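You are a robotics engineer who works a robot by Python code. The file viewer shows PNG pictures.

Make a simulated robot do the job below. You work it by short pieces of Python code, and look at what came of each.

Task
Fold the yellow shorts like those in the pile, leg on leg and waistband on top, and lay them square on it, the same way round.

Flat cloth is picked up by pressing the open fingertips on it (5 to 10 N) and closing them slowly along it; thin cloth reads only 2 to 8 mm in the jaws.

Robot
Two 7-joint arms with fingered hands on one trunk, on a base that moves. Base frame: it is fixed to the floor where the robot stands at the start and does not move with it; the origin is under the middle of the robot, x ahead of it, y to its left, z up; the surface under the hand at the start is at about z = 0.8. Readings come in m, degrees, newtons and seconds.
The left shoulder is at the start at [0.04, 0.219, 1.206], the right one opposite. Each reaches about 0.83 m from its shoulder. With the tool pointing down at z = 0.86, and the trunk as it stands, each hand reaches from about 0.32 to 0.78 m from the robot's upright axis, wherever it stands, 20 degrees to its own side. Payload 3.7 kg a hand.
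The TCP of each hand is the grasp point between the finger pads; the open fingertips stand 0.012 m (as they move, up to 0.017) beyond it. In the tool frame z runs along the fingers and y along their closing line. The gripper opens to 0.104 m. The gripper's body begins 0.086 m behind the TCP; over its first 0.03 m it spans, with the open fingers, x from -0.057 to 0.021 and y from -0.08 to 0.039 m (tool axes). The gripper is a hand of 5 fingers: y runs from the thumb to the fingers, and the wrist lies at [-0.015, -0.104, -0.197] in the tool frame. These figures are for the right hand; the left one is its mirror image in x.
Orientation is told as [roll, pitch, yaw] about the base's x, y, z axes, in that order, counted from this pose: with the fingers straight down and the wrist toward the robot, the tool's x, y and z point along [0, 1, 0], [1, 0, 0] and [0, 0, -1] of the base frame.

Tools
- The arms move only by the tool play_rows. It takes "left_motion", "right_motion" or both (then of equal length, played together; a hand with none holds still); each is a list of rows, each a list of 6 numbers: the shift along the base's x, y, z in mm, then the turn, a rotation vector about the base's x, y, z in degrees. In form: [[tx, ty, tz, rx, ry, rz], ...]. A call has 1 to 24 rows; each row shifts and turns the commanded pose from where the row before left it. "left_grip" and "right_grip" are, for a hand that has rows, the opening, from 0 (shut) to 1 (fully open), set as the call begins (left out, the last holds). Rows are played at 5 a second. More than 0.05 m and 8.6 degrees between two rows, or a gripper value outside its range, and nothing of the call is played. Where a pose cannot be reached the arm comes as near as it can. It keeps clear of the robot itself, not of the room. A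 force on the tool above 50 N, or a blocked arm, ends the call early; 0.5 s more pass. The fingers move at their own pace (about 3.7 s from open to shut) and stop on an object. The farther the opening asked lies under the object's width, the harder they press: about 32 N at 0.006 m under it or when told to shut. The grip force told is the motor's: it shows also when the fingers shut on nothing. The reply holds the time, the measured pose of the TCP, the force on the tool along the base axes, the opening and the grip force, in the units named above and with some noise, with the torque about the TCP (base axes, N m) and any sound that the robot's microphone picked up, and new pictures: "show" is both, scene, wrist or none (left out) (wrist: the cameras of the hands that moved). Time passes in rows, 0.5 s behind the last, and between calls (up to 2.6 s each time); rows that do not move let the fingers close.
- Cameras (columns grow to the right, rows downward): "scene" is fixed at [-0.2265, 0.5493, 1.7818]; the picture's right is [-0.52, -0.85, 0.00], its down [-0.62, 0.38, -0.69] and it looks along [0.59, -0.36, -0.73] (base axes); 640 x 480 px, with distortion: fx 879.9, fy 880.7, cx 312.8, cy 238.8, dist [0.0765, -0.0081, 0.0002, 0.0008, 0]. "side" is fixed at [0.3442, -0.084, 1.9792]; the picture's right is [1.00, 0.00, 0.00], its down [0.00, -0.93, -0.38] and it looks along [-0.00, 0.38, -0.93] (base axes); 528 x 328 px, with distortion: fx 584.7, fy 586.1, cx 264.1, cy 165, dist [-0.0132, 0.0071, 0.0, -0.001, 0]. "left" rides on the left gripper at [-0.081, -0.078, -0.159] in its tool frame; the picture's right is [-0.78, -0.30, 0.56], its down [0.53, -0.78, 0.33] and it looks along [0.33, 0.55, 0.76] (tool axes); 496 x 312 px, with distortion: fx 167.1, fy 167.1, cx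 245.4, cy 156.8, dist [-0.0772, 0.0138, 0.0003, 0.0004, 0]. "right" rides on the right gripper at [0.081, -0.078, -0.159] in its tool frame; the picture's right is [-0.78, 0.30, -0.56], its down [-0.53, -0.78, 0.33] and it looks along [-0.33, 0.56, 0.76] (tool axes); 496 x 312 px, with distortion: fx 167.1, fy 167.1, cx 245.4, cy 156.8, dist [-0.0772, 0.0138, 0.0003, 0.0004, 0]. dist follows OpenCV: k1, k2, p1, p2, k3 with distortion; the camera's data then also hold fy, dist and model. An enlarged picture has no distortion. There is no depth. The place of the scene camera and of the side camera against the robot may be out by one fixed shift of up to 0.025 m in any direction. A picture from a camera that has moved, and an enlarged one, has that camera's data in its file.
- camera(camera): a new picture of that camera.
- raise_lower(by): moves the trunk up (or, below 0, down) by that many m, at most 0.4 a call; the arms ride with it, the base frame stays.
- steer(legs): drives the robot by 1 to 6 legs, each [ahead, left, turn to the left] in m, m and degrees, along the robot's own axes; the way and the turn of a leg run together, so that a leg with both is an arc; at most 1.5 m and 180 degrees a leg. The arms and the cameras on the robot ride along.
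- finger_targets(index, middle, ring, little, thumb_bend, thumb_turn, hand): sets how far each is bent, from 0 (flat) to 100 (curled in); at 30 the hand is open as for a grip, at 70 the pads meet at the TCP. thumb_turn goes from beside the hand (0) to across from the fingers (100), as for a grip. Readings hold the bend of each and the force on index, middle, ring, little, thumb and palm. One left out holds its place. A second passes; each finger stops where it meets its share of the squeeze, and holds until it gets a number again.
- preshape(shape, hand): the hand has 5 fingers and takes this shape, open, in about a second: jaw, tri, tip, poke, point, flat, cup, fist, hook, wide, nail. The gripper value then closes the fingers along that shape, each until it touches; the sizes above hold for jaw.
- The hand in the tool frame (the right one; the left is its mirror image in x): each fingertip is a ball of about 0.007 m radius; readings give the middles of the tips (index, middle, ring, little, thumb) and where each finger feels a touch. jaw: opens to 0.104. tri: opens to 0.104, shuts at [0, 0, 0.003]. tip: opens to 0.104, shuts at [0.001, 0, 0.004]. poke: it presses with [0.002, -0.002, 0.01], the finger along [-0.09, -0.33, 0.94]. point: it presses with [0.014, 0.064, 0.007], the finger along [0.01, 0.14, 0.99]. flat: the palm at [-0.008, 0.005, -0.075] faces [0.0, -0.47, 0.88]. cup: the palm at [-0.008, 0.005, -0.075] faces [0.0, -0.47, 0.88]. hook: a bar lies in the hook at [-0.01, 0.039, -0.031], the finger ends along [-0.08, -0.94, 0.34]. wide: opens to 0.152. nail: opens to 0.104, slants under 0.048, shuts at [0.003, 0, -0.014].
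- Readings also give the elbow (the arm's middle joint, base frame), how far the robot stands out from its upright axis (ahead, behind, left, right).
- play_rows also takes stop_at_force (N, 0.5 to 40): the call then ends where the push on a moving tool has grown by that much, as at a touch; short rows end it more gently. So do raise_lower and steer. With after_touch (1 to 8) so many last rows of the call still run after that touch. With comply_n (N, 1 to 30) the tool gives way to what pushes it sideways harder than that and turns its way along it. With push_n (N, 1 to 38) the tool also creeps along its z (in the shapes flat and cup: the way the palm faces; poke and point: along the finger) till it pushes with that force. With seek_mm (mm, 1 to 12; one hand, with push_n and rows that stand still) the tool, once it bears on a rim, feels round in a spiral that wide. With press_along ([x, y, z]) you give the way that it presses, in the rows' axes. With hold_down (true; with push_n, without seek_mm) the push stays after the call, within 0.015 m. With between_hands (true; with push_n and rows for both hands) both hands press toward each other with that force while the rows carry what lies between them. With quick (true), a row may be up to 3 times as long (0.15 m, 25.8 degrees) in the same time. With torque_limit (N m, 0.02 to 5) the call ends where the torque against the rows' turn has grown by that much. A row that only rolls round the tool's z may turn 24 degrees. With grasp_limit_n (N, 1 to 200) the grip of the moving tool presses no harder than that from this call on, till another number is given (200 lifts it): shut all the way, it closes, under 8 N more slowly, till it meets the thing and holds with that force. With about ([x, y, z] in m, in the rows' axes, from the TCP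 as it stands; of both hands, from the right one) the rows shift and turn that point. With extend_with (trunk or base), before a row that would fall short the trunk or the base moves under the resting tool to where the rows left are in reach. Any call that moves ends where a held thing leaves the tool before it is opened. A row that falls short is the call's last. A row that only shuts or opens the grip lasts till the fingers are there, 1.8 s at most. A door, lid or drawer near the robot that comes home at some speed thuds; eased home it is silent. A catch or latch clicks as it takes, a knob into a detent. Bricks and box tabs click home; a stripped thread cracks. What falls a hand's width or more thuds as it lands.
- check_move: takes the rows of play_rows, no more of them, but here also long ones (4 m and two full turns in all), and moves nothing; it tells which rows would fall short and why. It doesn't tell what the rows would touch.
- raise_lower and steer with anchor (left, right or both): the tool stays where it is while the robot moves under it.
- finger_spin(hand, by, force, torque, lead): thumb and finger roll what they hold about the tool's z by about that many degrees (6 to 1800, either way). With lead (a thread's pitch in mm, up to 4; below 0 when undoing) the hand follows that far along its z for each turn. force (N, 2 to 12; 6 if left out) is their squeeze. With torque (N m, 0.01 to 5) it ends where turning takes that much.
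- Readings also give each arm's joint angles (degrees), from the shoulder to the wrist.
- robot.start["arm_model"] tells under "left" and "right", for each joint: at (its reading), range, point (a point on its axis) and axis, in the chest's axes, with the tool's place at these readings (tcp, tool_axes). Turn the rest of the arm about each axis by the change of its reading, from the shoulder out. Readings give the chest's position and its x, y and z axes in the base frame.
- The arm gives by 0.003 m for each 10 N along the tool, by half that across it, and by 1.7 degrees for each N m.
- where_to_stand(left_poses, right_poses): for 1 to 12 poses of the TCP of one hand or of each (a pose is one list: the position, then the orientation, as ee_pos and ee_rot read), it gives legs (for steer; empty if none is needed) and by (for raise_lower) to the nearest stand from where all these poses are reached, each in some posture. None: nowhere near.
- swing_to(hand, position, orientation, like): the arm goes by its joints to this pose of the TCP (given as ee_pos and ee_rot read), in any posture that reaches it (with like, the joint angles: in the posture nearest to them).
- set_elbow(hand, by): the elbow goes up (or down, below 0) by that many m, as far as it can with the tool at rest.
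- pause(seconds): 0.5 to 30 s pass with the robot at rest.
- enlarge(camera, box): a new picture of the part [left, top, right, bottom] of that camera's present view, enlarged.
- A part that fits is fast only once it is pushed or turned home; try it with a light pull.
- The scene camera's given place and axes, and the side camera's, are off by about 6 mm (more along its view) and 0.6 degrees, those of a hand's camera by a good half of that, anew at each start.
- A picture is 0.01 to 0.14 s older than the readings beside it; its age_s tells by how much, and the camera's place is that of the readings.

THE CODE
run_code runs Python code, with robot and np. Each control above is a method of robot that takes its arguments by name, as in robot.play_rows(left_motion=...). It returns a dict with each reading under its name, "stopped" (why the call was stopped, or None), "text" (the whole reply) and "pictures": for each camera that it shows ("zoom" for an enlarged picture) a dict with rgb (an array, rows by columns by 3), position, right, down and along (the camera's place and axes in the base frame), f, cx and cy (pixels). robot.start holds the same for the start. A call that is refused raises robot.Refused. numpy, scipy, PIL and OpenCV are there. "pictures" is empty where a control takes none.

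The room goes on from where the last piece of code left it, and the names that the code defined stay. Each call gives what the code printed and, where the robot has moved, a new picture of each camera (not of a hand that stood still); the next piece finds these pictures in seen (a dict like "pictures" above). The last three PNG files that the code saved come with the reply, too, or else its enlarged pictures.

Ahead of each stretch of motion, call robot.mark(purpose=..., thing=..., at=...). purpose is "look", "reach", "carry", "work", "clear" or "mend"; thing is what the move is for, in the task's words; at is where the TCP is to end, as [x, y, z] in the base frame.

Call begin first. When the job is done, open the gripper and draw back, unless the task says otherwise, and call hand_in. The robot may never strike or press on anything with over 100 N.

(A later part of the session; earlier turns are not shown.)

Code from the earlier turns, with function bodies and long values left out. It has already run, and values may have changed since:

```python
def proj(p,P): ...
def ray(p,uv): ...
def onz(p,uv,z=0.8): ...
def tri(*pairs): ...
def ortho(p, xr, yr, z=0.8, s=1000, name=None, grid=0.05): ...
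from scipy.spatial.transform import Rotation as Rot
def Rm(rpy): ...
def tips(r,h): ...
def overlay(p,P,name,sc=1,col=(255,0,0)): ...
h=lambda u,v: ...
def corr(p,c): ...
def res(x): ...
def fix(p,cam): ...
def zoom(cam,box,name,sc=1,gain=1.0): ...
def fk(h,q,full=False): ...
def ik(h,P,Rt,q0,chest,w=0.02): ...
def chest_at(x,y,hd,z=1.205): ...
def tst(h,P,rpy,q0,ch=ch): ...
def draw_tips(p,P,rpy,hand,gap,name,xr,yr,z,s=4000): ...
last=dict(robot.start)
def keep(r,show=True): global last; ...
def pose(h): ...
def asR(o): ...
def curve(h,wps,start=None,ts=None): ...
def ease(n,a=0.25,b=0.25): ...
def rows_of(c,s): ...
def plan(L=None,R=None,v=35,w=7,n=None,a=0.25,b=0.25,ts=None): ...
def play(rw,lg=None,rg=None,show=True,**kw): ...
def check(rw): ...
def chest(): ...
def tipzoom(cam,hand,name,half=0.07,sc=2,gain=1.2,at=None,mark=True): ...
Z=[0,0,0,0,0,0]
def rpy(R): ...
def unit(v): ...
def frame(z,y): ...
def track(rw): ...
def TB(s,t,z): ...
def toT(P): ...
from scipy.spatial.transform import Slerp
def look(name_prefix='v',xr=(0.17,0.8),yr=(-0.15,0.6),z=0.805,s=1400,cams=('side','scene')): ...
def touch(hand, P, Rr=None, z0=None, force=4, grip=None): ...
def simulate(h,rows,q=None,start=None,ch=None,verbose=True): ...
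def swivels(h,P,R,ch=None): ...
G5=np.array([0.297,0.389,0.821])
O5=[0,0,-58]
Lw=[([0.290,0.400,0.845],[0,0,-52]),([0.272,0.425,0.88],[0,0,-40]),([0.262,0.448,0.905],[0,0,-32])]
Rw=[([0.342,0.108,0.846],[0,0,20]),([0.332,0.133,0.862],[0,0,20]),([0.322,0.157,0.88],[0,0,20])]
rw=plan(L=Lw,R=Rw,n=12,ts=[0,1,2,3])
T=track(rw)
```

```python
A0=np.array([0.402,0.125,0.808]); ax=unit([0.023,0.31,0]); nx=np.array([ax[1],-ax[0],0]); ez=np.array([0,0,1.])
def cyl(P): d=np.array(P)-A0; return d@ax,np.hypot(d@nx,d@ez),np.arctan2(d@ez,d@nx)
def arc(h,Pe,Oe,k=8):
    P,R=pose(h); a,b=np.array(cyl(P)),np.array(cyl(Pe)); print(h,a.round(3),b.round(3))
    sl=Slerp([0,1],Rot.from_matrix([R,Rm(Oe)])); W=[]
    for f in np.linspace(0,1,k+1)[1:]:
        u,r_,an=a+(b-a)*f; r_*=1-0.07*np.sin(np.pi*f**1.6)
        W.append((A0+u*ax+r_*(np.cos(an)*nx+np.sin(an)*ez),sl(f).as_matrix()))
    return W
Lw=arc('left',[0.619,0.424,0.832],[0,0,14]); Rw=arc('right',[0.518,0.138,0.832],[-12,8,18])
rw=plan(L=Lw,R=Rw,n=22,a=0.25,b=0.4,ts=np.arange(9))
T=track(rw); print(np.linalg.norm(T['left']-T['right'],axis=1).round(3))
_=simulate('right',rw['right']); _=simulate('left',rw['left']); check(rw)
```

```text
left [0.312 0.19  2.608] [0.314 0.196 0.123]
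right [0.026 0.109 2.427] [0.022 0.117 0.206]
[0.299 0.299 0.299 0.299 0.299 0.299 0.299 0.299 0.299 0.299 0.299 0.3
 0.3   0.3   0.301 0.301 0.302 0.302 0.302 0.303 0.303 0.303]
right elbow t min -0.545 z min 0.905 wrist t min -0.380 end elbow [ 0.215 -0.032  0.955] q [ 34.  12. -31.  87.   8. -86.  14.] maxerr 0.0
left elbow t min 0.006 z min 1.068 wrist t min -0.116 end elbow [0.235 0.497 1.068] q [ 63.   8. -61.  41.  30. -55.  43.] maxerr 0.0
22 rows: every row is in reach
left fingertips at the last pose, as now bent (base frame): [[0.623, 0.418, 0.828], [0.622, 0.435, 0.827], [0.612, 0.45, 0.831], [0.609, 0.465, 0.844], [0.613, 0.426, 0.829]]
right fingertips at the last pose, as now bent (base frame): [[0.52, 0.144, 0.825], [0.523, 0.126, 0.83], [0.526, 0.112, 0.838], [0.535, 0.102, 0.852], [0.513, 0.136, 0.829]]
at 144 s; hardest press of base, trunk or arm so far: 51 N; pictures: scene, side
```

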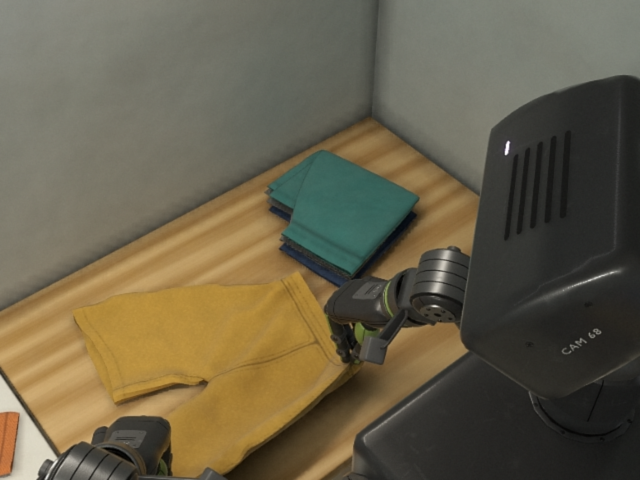

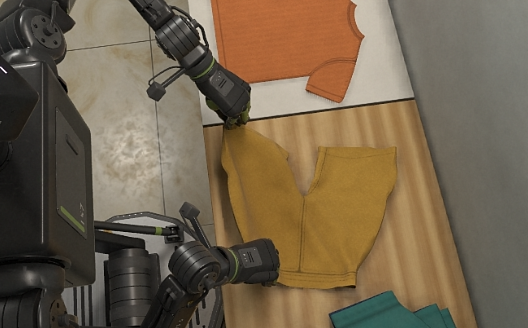

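```python
r=play(rw)
i1=zoom('side',[270,125,430,305],'i1.png',3,1.3)
i2=zoom('left',[190,110,496,312],'i2.png',3,1.5)
i3=zoom('right',[20,20,290,240],'i3.png',3,1.4)
```

```text
left [0.6192 0.423  0.8325] [0.1, 0.1, 14.1] F [-0.5, -1.1, 0.4] gap 0.0 gf 32.1 ff [0.1, 0.0, 0.0, 0.1, 0.1, 0.1] 
   q [62.1, 8.4, -60.5, 43.8, 29.0, -56.6, 43.5] elb [0.2339, 0.5012, 1.066]
right [0.5178 0.1375 0.8314] [-11.8, 7.7, 18.4] F [1.2, 0.9, 0.6] gap 0.0 gf 32.2 ff [0.0, 0.1, 0.0, 0.0, 0.0, 0.1] 
   q [33.0, 12.6, -30.2, 88.7, 8.1, -86.2, 13.6] elb [0.212, -0.0339, 0.953]
t 149.5 stopped None base [-0.0483, 0.2109, 8.5] chest [-0.0467, 0.2087, 1.2044]
["left joints allow a turn about the tool's z of: [40.0, -30.0]", "right joints allow a turn about the tool's z of: [110.0, -100.0]", 'hardest press of base, trunk or arm so far: 51 N', 'stops so far: 1']
at 150 s; hardest press of base, trunk or arm so far: 51 N; pictures: scene, right, left, side, i1.png, i2.png, i3.png
```

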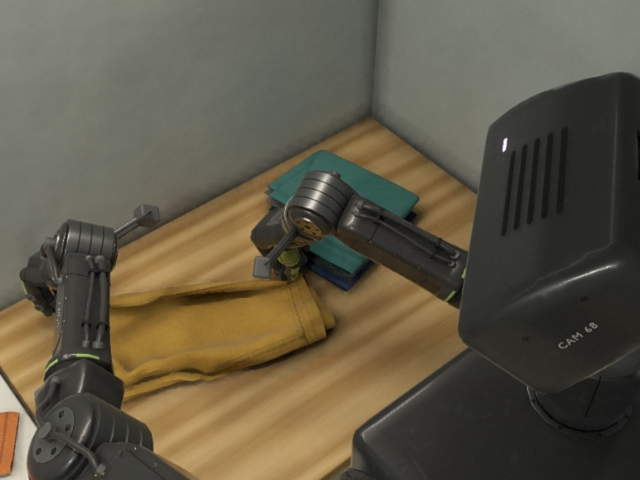

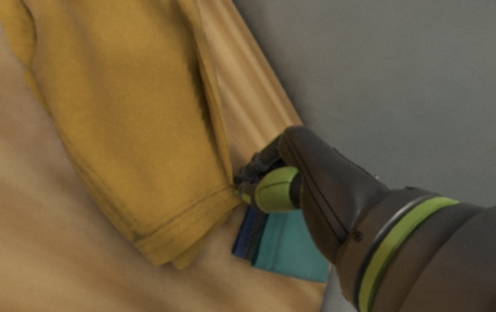

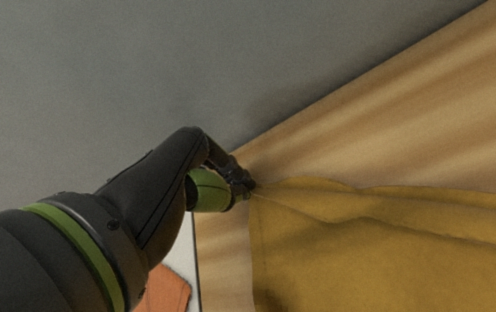

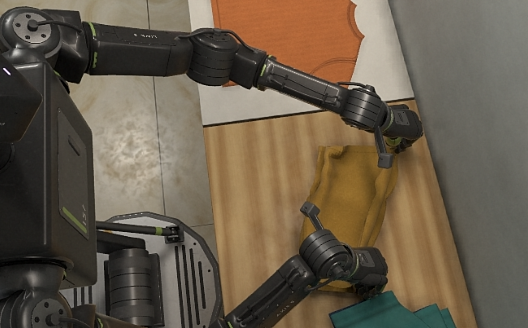

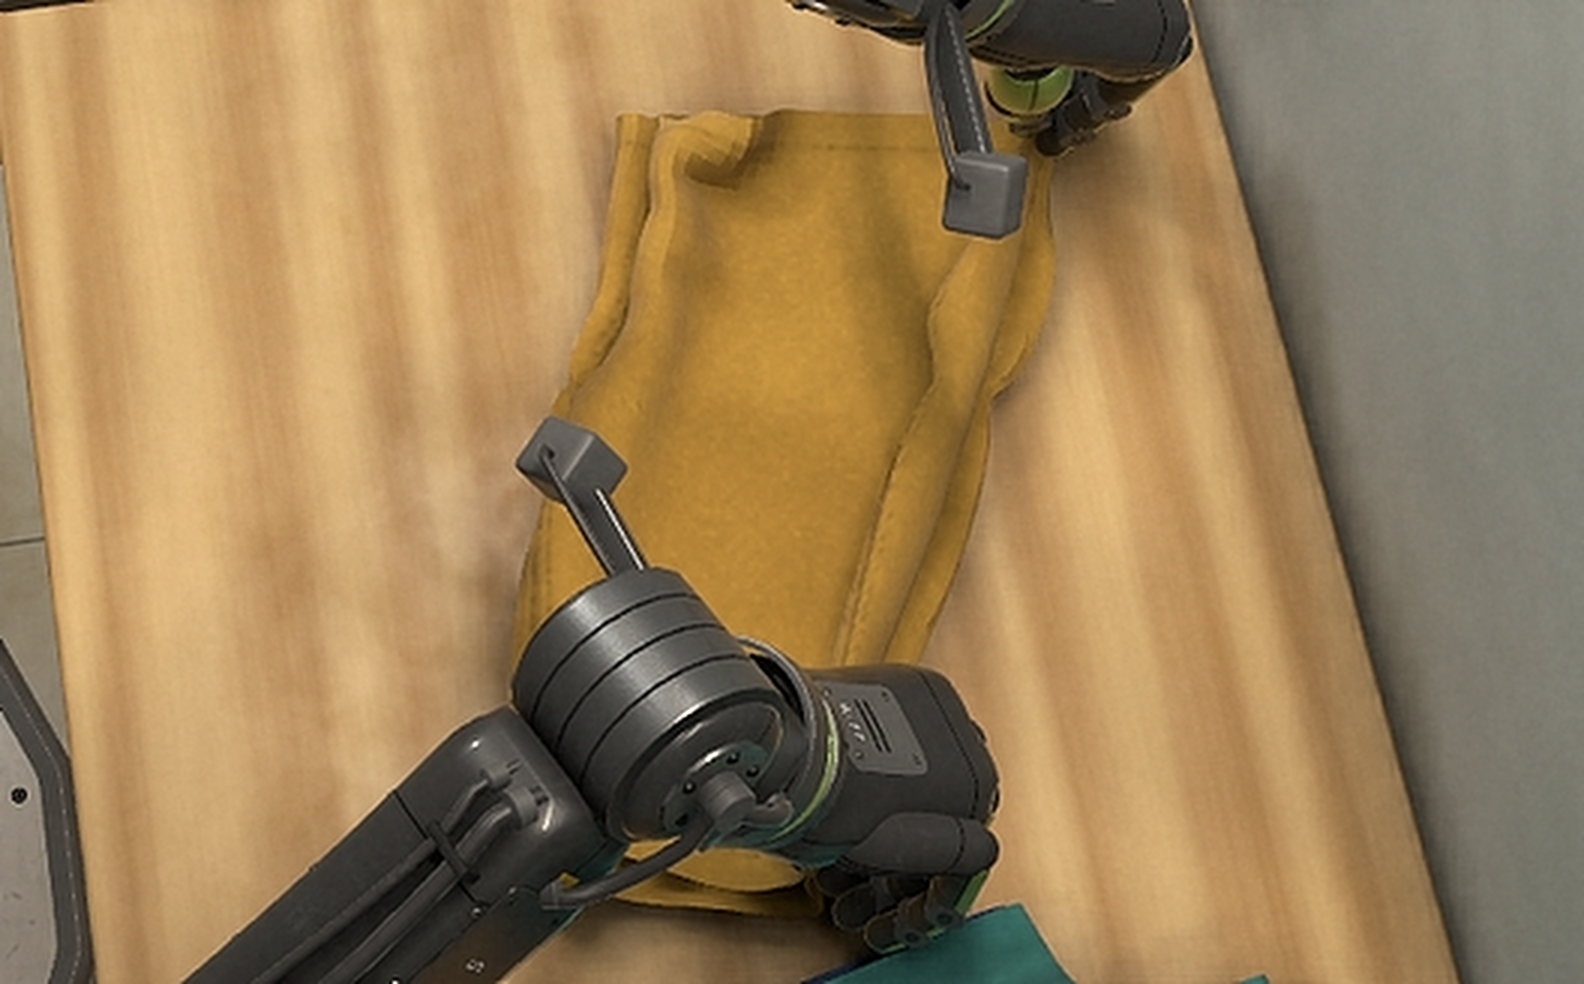

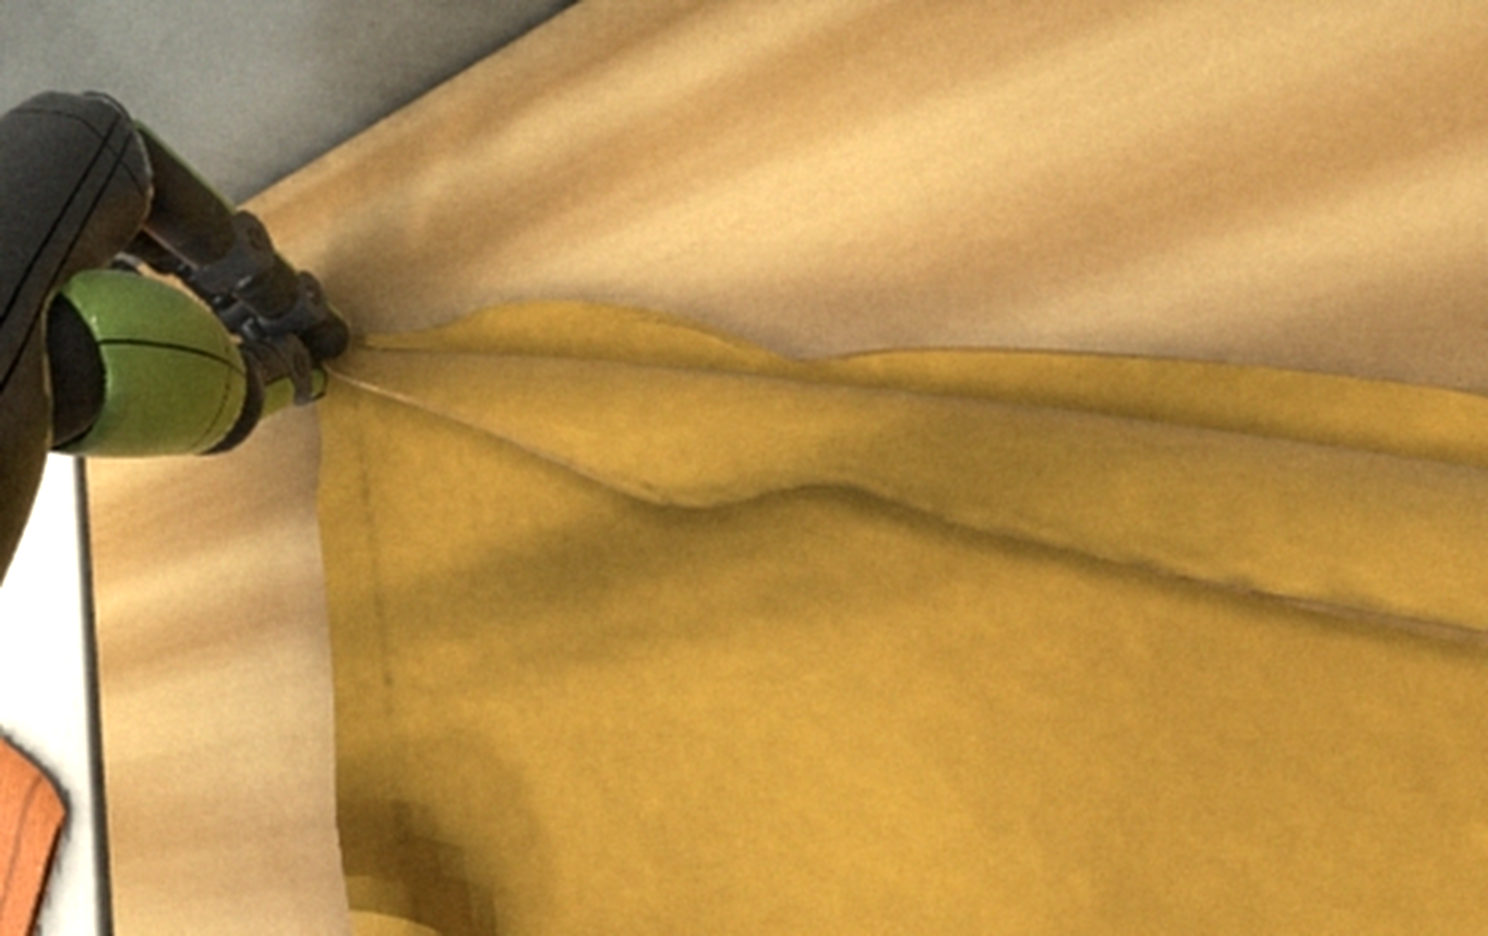

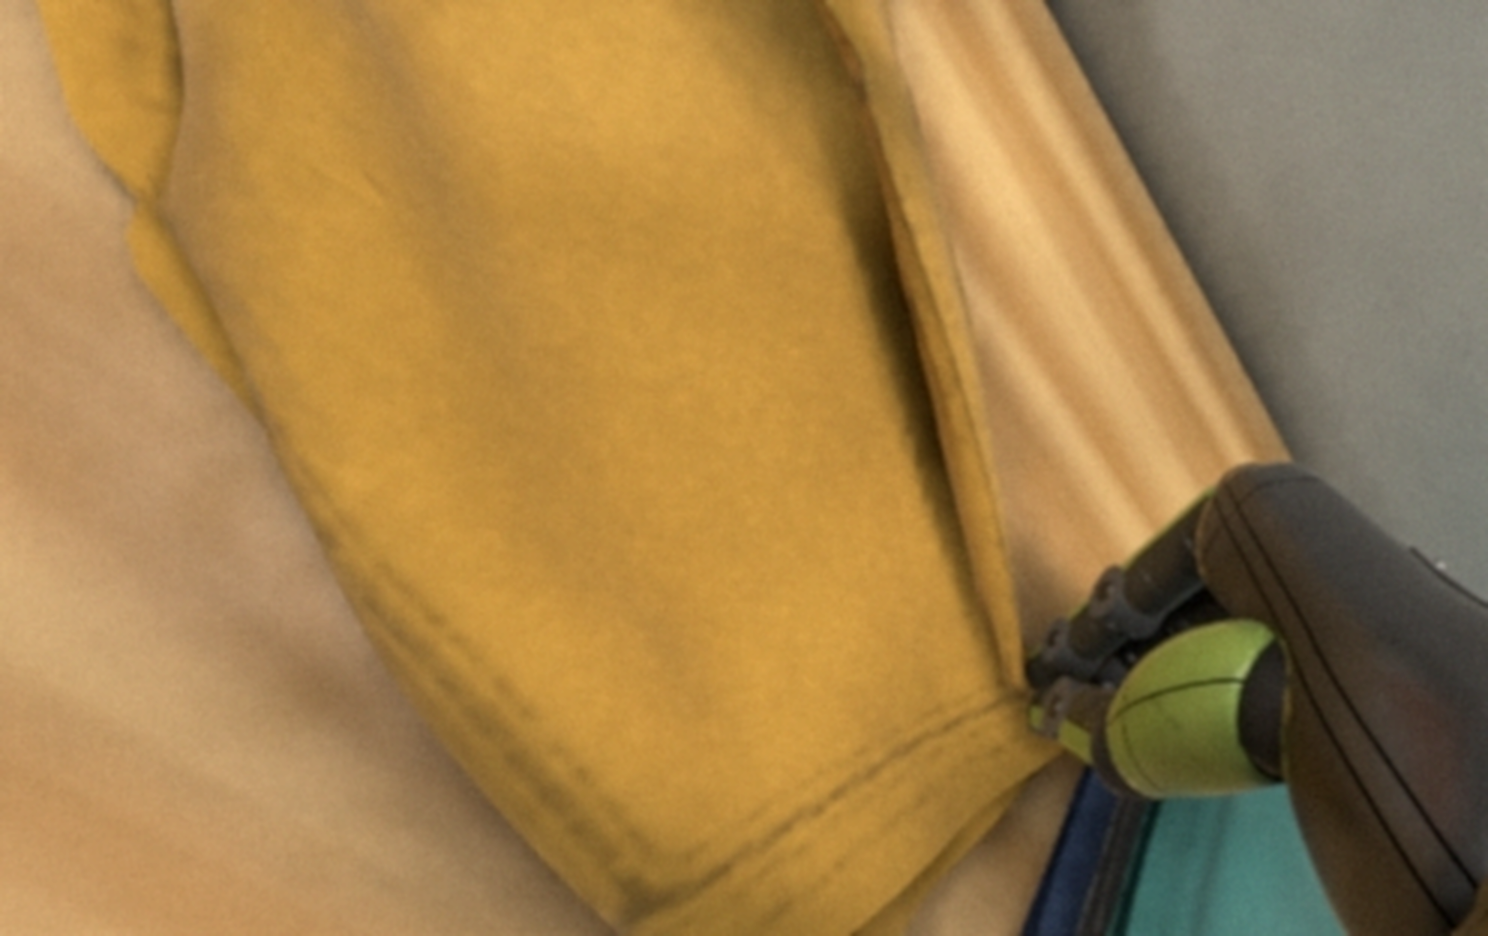

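```python
rw=plan(L=[([0.621,0.417,0.824],[0,9,12])],R=[([0.521,0.137,0.828],[-12,24,18])],n=7)
_=simulate('right',rw['right']); _=simulate('left',rw['left']); check(rw)
r=play(rw)
i1=zoom('side',[270,125,430,305],'i1.png',2,1.3)
i3=zoom('right',[20,0,290,240],'i3.png',2,1.4)
```

```text
right elbow t min -0.515 z min 0.955 wrist t min -0.377 end elbow [0.257 0.001 0.989] q [ 44.   7. -30.  69.  13. -95.   8.] maxerr 0.0
left elbow t min -0.066 z min 1.068 wrist t min -0.117 end elbow [0.264 0.427 1.113] q [ 71.  -5. -55.  10.  41. -51.  22.] maxerr 0.2
7 rows: every row is in reach
left fingertips at the last pose, as now bent (base frame): [[0.623, 0.412, 0.82], [0.624, 0.429, 0.818], [0.615, 0.444, 0.823], [0.614, 0.46, 0.836], [0.615, 0.422, 0.822]]
right fingertips at the last pose, as now bent (base frame): [[0.521, 0.143, 0.82], [0.525, 0.125, 0.827], [0.531, 0.112, 0.834], [0.543, 0.103, 0.846], [0.516, 0.136, 0.827]]
left [0.6209 0.4174 0.8234] [0.3, 8.9, 12.1] F [-0.2, -0.3, 1.2] gap 0.0 gf 32.2 ff [0.0, 0.1, 0.0, 0.0, 0.1, 0.0] 
   q [73.4, -9.0, -59.5, 1.2, 47.2, -47.1, 18.7] elb [0.264, 0.4088, 1.1269]
right [0.5214 0.1366 0.8282] [-12.2, 24.3, 17.8] F [1.4, 1.9, 1.2] gap 0.0 gf 21.7 ff [0.0, 0.0, 0.0, 0.2, 0.0, 0.0] 
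   q [44.9, 8.7, -33.3, 69.5, 15.9, -94.8, 10.1] elb [0.2582, -0.0049, 0.9951]
t 151.8 stopped None base [-0.0483, 0.2109, 8.5] chest [-0.0462, 0.2086, 1.2056]
["left joints allow a turn about the tool's z of: [0.0, 0.0]", "right joints allow a turn about the tool's z of: [80.0, -60.0]", 'hardest press of base, trunk or arm so far: 51 N', 'stops so far: 1']
at 152 s; hardest press of base, trunk or arm so far: 51 N; pictures: scene, right, left, side, i1.png, i3.png
```

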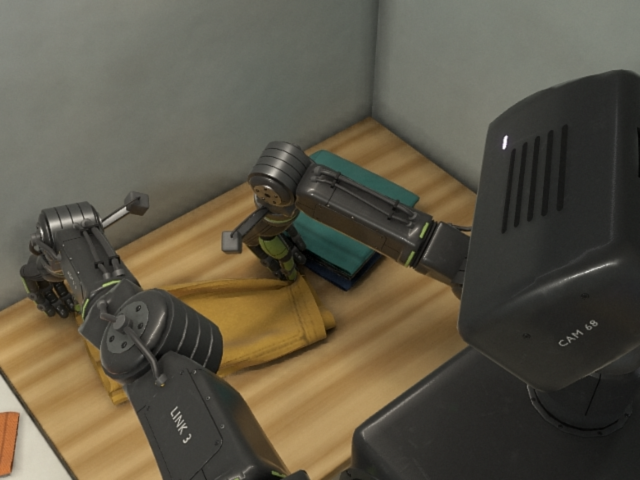

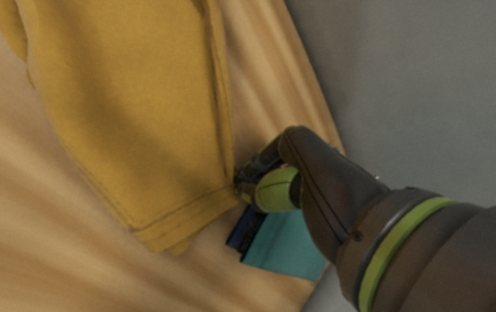

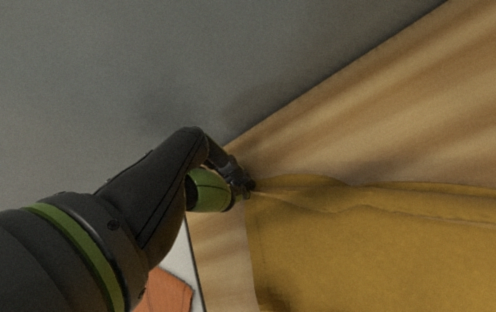

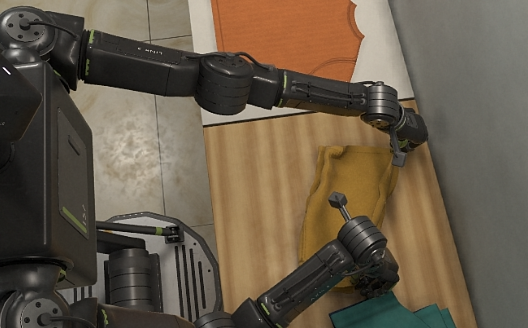

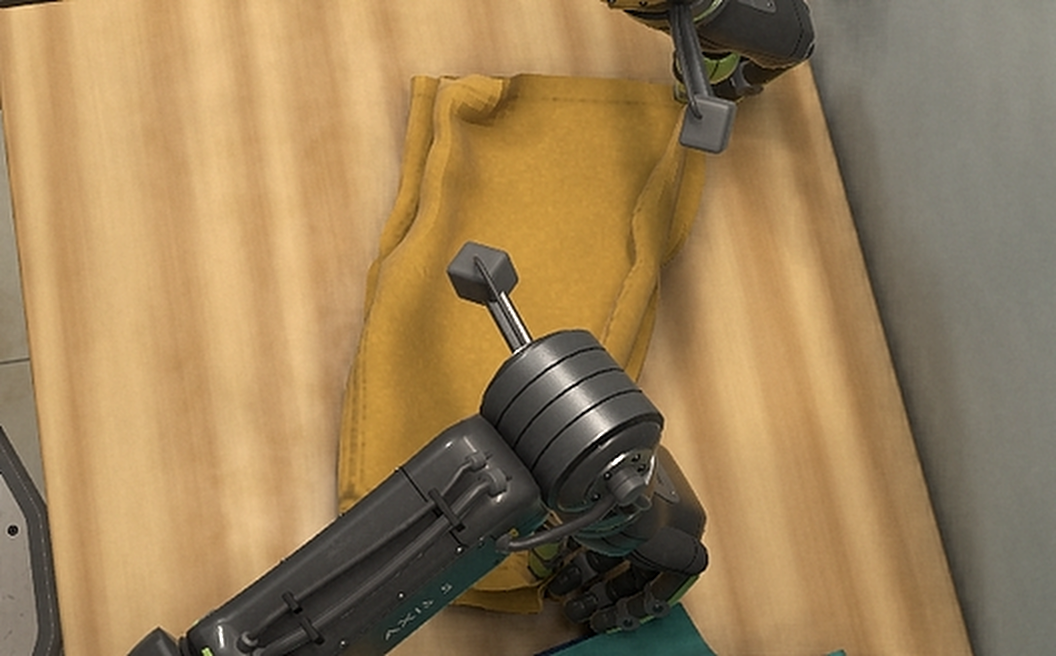

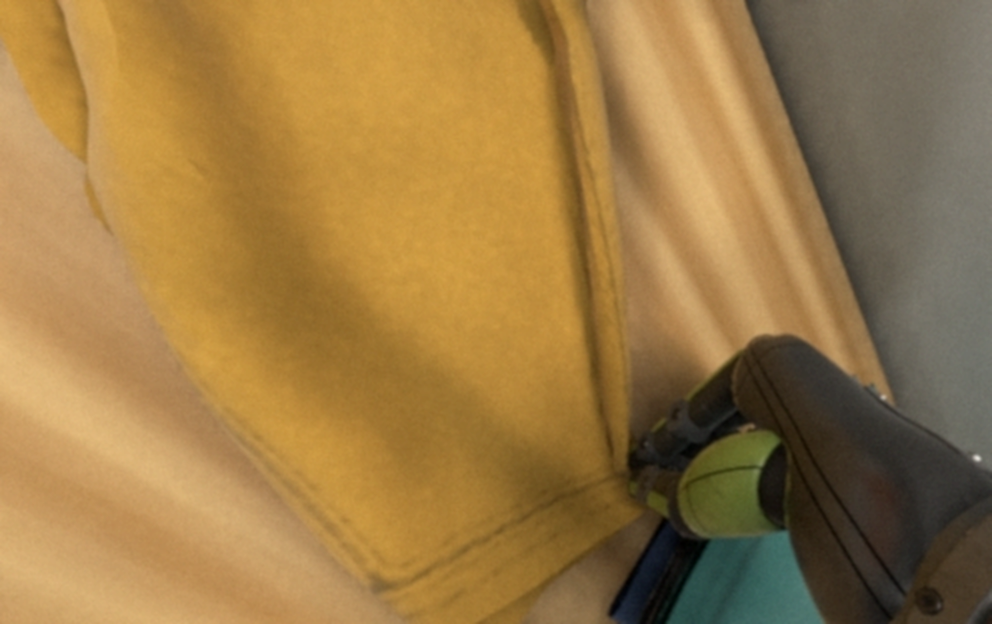

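```python
robot.mark(purpose='clear',thing='side seam of the yellow shorts',at=[0.50,0.13,0.91])
r=play({'left':[Z,Z,Z,[0,0,2,0,0,0],[0,0,4,0,-1,0]],'right':[[0,1,2,0,-1,0],[0,1,2,0,-2,0],[0,0,2,0,-2,0],[0,0,2,0,-2,0],[0,0,4,0,-2,0]]},lg=0.24,rg=0.24,show=False)
rw=plan(L=[([0.618,0.42,0.86],[0,2,10]),([0.59,0.425,0.91],[0,0,0])],R=[([0.521,0.139,0.865],[-8,10,20]),([0.50,0.125,0.915],[0,0,30])],v=18,a=0.1,b=0.5)
_=simulate('right',rw['right']); _=simulate('left',rw['left'])
r=play(rw)
i1=zoom('side',[270,125,430,305],'i1.png',3,1.3)
i2=zoom('scene',[60,240,350,420],'i2.png',2,1.3)
i3=zoom('left',[220,90,496,312],'i3.png',3,1.5)
```

```text
right elbow t min -0.566 z min 0.960 wrist t min -0.452 end elbow [ 0.212 -0.085  0.96 ] q [ 32.  21. -21. 104.  30. -88.   6.] maxerr 0.0
left elbow t min -0.009 z min 1.086 wrist t min -0.116 end elbow [0.222 0.569 1.092] q [ 66.  22. -64.  66.  44. -63.  34.] maxerr 0.0
left [0.5904 0.4247 0.9096] [0.1, 0.1, 0.0] F [0.3, -0.1, 0.1] gap 0.0274 gf 0.0 ff [0.0, 0.0, 0.0, 0.0, 0.0, 0.0] 
   q [66.2, 21.2, -63.8, 65.8, 43.1, -63.6, 33.4] elb [0.22, 0.5687, 1.091]
right [0.5001 0.1242 0.9151] [-0.4, 0.0, 29.9] F [-0.1, 0.0, 0.1] gap 0.0259 gf 0.1 ff [0.0, 0.0, 0.1, 0.1, 0.0, 0.0] 
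   q [32.2, 22.0, -21.4, 104.1, 30.6, -87.4, 7.1] elb [0.209, -0.0879, 0.9641]
t 157.0 stopped None base [-0.0483, 0.2109, 8.5] chest [-0.0468, 0.2087, 1.204]
["left joints allow a turn about the tool's z of: [60.0, -70.0]", "right joints allow a turn about the tool's z of: [90.0, -170.0]", 'hardest press of base, trunk or arm so far: 51 N', 'stops so far: 1']
at 157 s; hardest press of base, trunk or arm so far: 51 N; pictures: scene, right, left, side, i1.png, i2.png, i3.png
```

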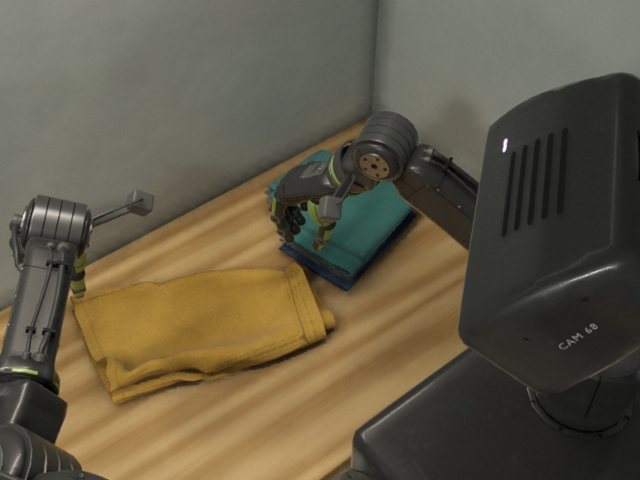

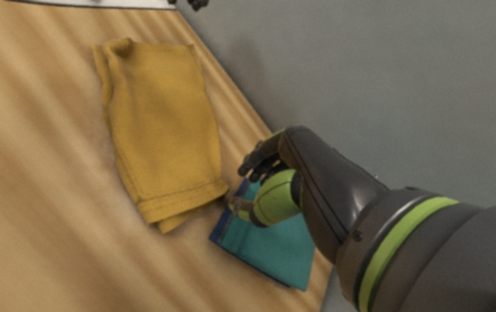

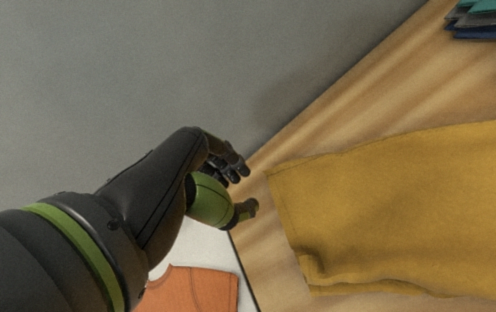

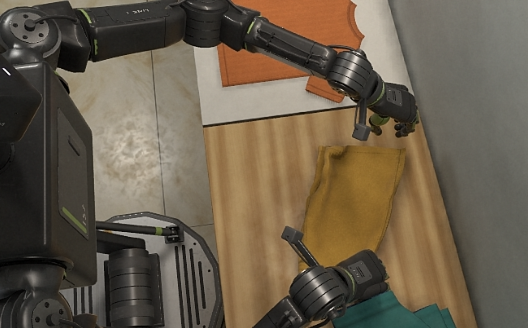

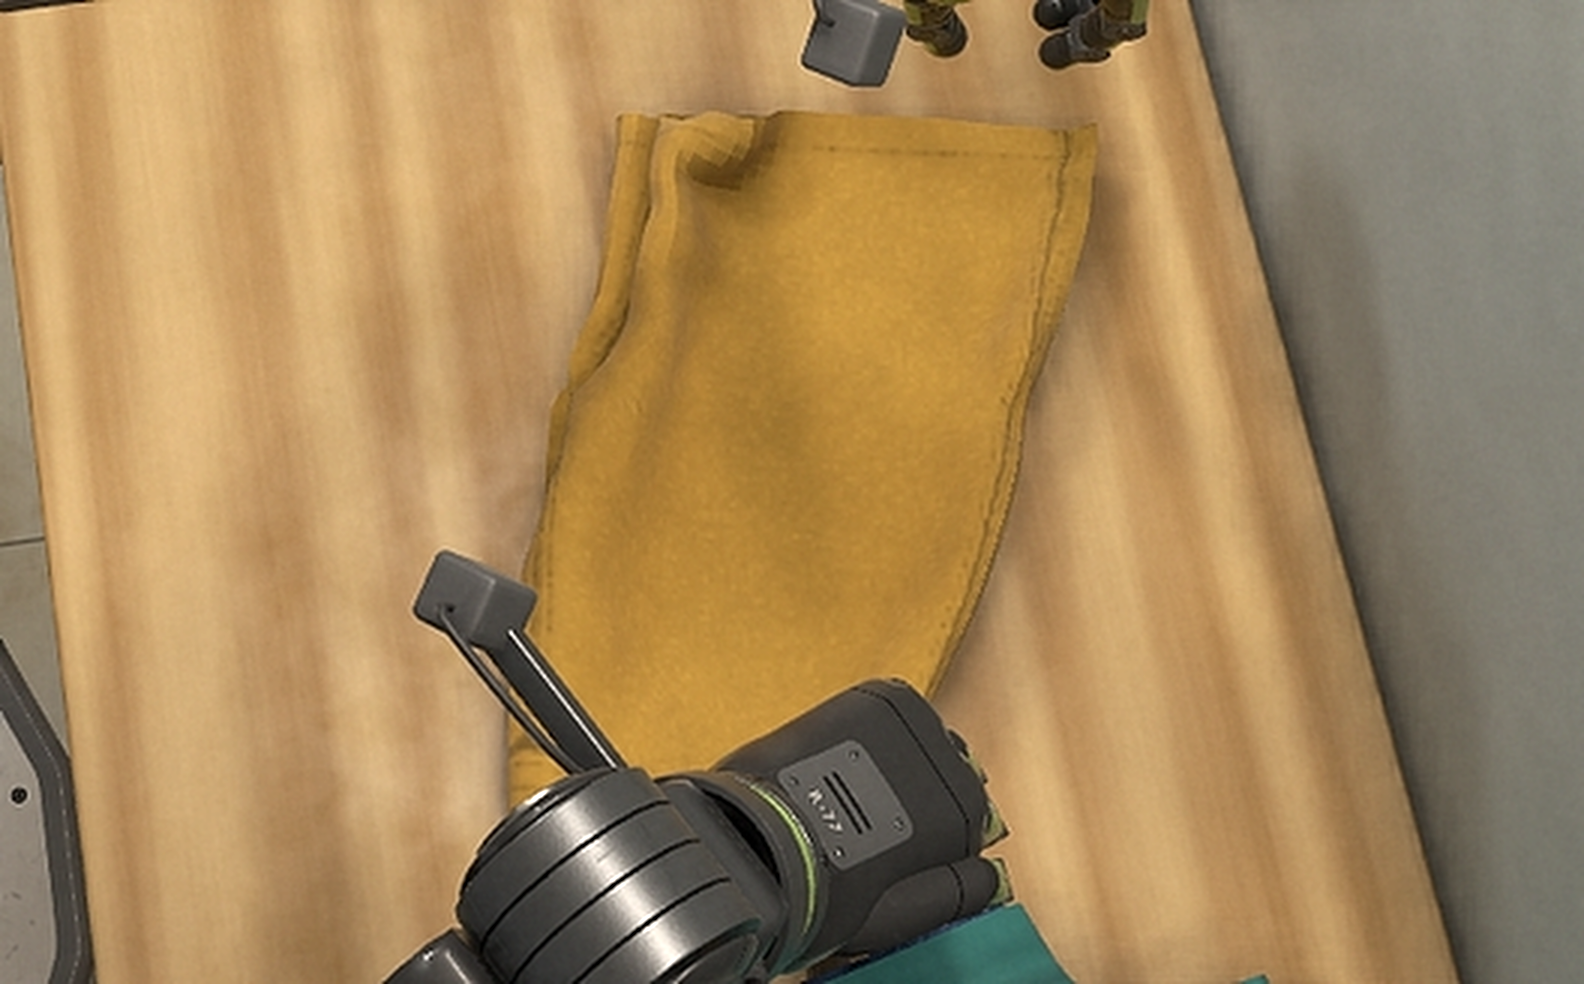

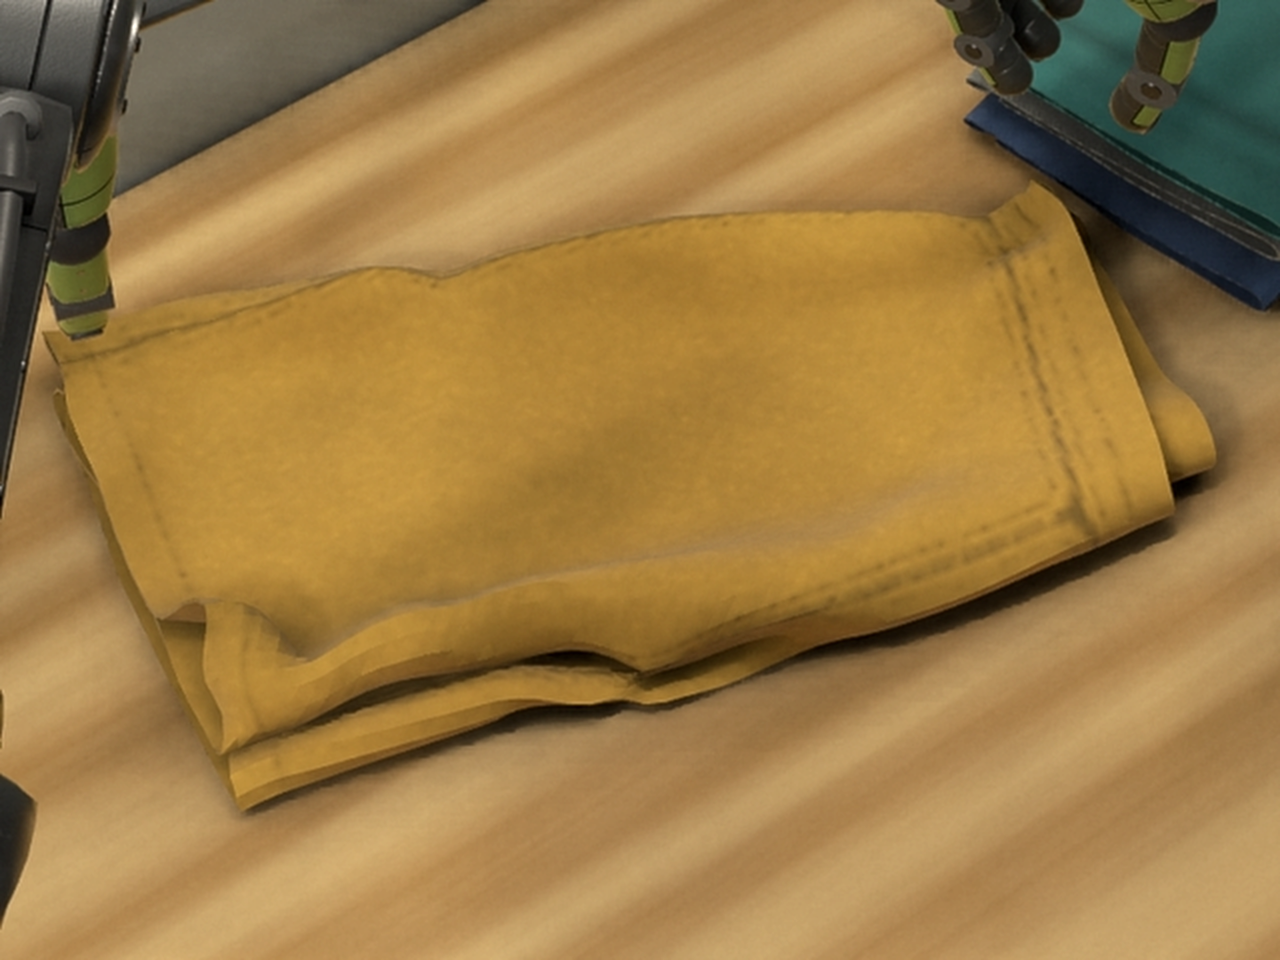

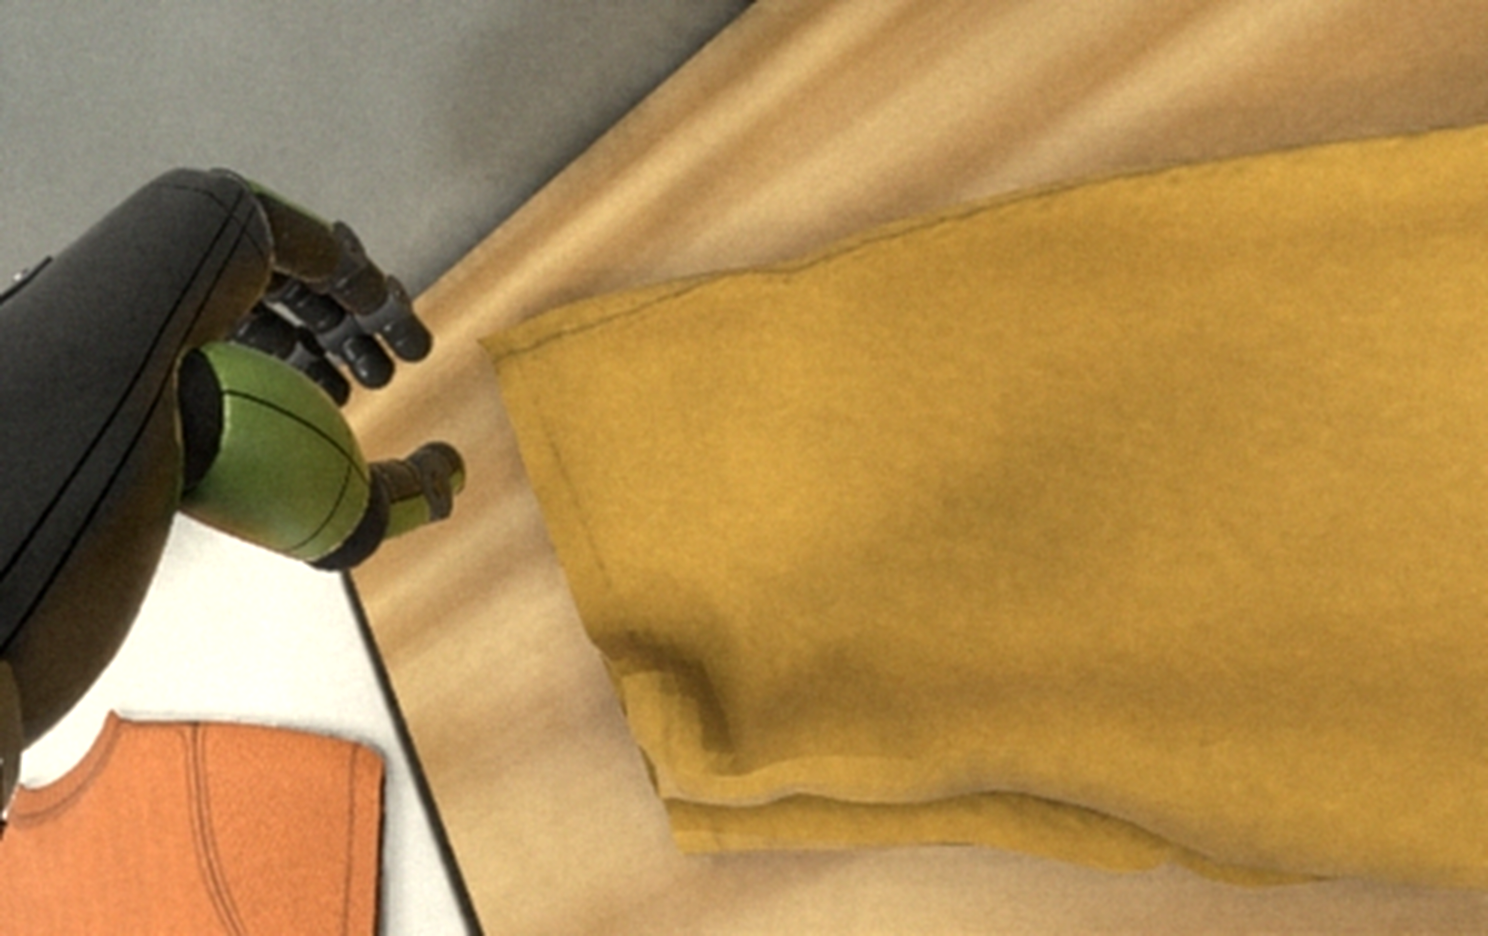

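```python
V=look(yr=(0.02,0.55),xr=(0.33,0.72),s=2000,z=0.812)
def reach(h,P,rpy_,ch,q0):
    q,e,er,pts=ik(h,P,Rm(rpy_),q0,ch,w=0.005); return round(e+3*er,1),int(q[3])
q0=[55,20,-60,70,60,-60,-10]
for hd in(8,-5,-15,-25):
  for tt in(-0.24,-0.30,-0.36,-0.42):
    b=TB(-0.275,tt,0); ch=chest_at(b[0],b[1],hd)
    print(hd,tt,b[:2].round(3),[reach('left',P,o,ch,q0) for P,o in(([0.62,-0.06,0.865],[0,0,-66]),([0.52,0.33,0.815],[0,0,-94]),([0.465,0.16,0.815],[0,0,-92]),([0.50,0.48,0.83],[0,-15,-90]))])
```

```text
8 -0.24 [-0.04   0.209] [(np.float64(161.9), 34), (np.float64(0.0), 21), (np.float64(0.0), 47), (np.float64(8.9), 7)]
8 -0.3 [-0.032  0.149] [(np.float64(113.6), 29), (np.float64(0.0), 27), (np.float64(0.0), 57), (np.float64(21.5), 7)]
8 -0.36 [-0.024  0.09 ] [(np.float64(71.3), 22), (np.float64(0.0), 26), (np.float64(0.0), 64), (np.float64(38.6), 7)]
8 -0.42 [-0.015  0.03 ] [(np.float64(37.3), 13), (np.float64(0.0), 12), (np.float64(0.0), 68), (np.float64(59.8), 7)]
-5 -0.24 [-0.04   0.209] [(np.float64(94.8), 16), (np.float64(0.0), 54), (np.float64(0.0), 67), (np.float64(0.0), 43)]
-5 -0.3 [-0.032  0.149] [(np.float64(53.5), 9), (np.float64(0.0), 56), (np.float64(0.0), 75), (np.float64(0.0), 30)]
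-5 -0.36 [-0.024  0.09 ] [(np.float64(19.7), 7), (np.float64(0.0), 54), (np.float64(0.0), 80), (np.float64(8.5), 7)]
-5 -0.42 [-0.015  0.03 ] [(np.float64(0.0), 27), (np.float64(0.0), 50), (np.float64(0.0), 83), (np.float64(32.0), 7)]
-15 -0.24 [-0.04   0.209] [(np.float64(55.1), 7), (np.float64(0.0), 68), (np.float64(0.0), 79), (np.float64(0.0), 56)]
-15 -0.3 [-0.032  0.149] [(np.float64(17.1), 7), (np.float64(0.0), 68), (np.float64(0.0), 86), (np.float64(0.0), 46)]
-15 -0.36 [-0.024  0.09 ] [(np.float64(0.0), 34), (np.float64(0.0), 67), (np.float64(0.0), 90), (np.float64(0.0), 28)]
-15 -0.42 [-0.015  0.03 ] [(np.float64(0.0), 52), (np.float64(0.0), 62), (np.float64(0.0), 92), (np.float64(17.1), 7)]
-25 -0.24 [-0.04   0.209] [(np.float64(17.8), 7), (np.float64(0.0), 78), (np.float64(0.0), 90), (np.float64(0.0), 64)]
-25 -0.3 [-0.032  0.149] [(np.float64(0.0), 36), (np.float64(0.0), 78), (np.float64(0.0), 95), (np.float64(0.0), 54)]
-25 -0.36 [-0.024  0.09 ] [(np.float64(0.0), 55), (np.float64(0.0), 75), (np.float64(0.0), 98), (np.float64(0.0), 38)]
-25 -0.42 [-0.015  0.03 ] [(np.float64(0.0), 67), (np.float64(0.0), 70), (np.float64(0.0), 99), (np.float64(8.8), 7)]
at 157 s; hardest press of base, trunk or arm so far: 51 N; pictures: v_side.png, v_scene.png
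```

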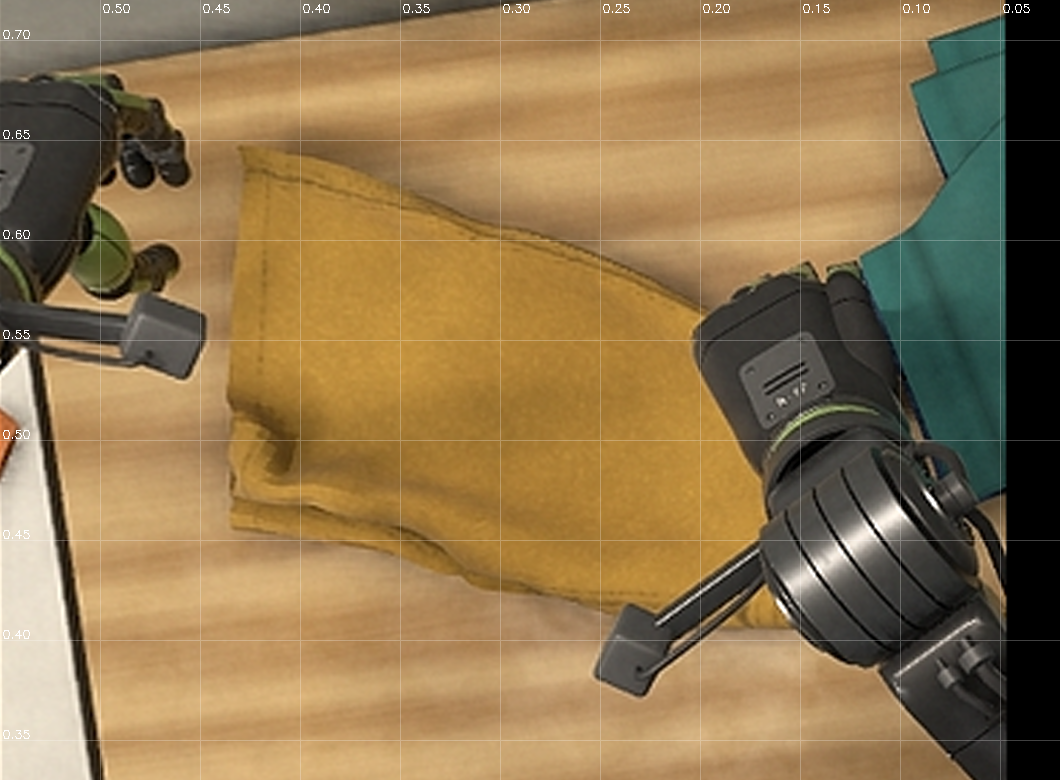

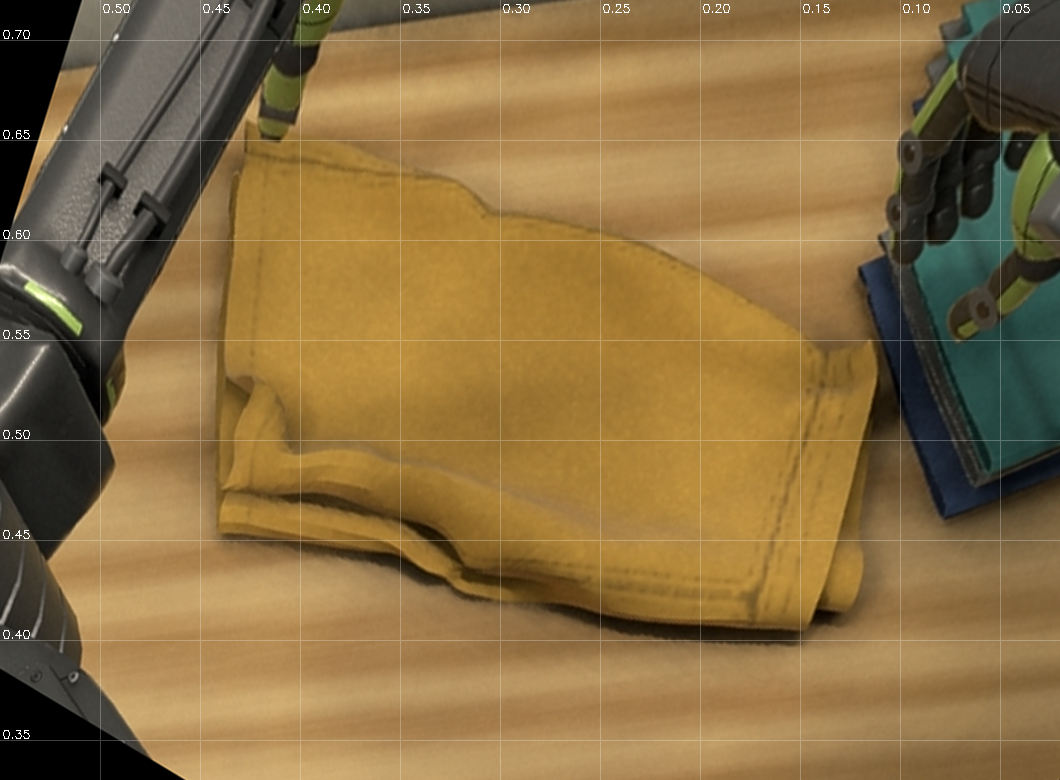

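```python
sd=fix(robot.camera(camera='side')['pictures']['side'],'side')
bx=np.array(last['robot x, y, heading'])
for z in(0.1,0.2,0.3):
    P=onz(sd,[(143,211),(180,220),(205,241),(218,265),(221,295)],z); d=P[:,:2]-bx[:2]
    print(z,np.linalg.norm(d,axis=1).round(3),(np.degrees(np.arctan2(d[:,1],d[:,0]))-bx[2]).round(0))
print(last['stands out'])
def ride(P,ch0,ch1): return ch1[0]+ch1[1]@ch0[1].T@(np.array(P)-ch0[0])
b=TB(-0.29,-0.33,0); ch1=chest_at(b[0],b[1],-25); print(b)
print([reach('left',P,o,ch1,q0) for P,o in(([0.62,-0.06,0.865],[0,0,-66]),([0.52,0.33,0.815],[0,0,-98]),([0.465,0.16,0.815],[0,0,-100]),([0.50,0.48,0.83],[0,-15,-95]))])
rw=plan(R=[([0.42,0.12,0.95],[0,-5,35]),([0.335,0.135,0.97],[0,-12,40])],v=30)
q,_,E=simulate('right',rw['right'])
print('after turn: elbow',toT(ride(E[-1],chest(),ch1)),'tcp',ride([0.335,0.135,0.97],chest(),ch1).round(3),toT(ride([0.335,0.135,0.97],chest(),ch1)))
print('left tcp rides to',ride(last['left_ee_pos'],chest(),ch1).round(3),toT(ride(last['left_ee_pos'],chest(),ch1)))
```

```text
0.1 [0.299 0.286 0.271 0.261 0.248] [86. 61. 37. 18. -4.]
0.2 [0.266 0.264 0.261 0.26  0.254] [82. 55. 32. 12. -8.]
0.3 [0.236 0.246 0.254 0.26  0.262] [ 77.  49.  26.   7. -12.]
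[0.72, 0.31, 0.4, 0.4]
[-0.04260945  0.11743084  0.        ]
[(np.float64(0.0), 40), (np.float64(0.0), 70), (np.float64(0.0), 90), (np.float64(0.0), 34)]
right elbow t min -0.615 z min 0.936 wrist t min -0.461 end elbow [ 0.135 -0.146  0.941] q [ 15.  30. -16. 141.  39. -90.  14.] maxerr 9.7
after turn: elbow [-0.388 -0.716  0.943] tcp [ 0.236 -0.154  0.972] [-0.052 -0.639  0.972]
left tcp rides to [ 0.609 -0.053  0.913] [ 0.331 -0.591  0.913]
at 157 s; hardest press of base, trunk or arm so far: 51 N; pictures: none, as the robot has not moved
```

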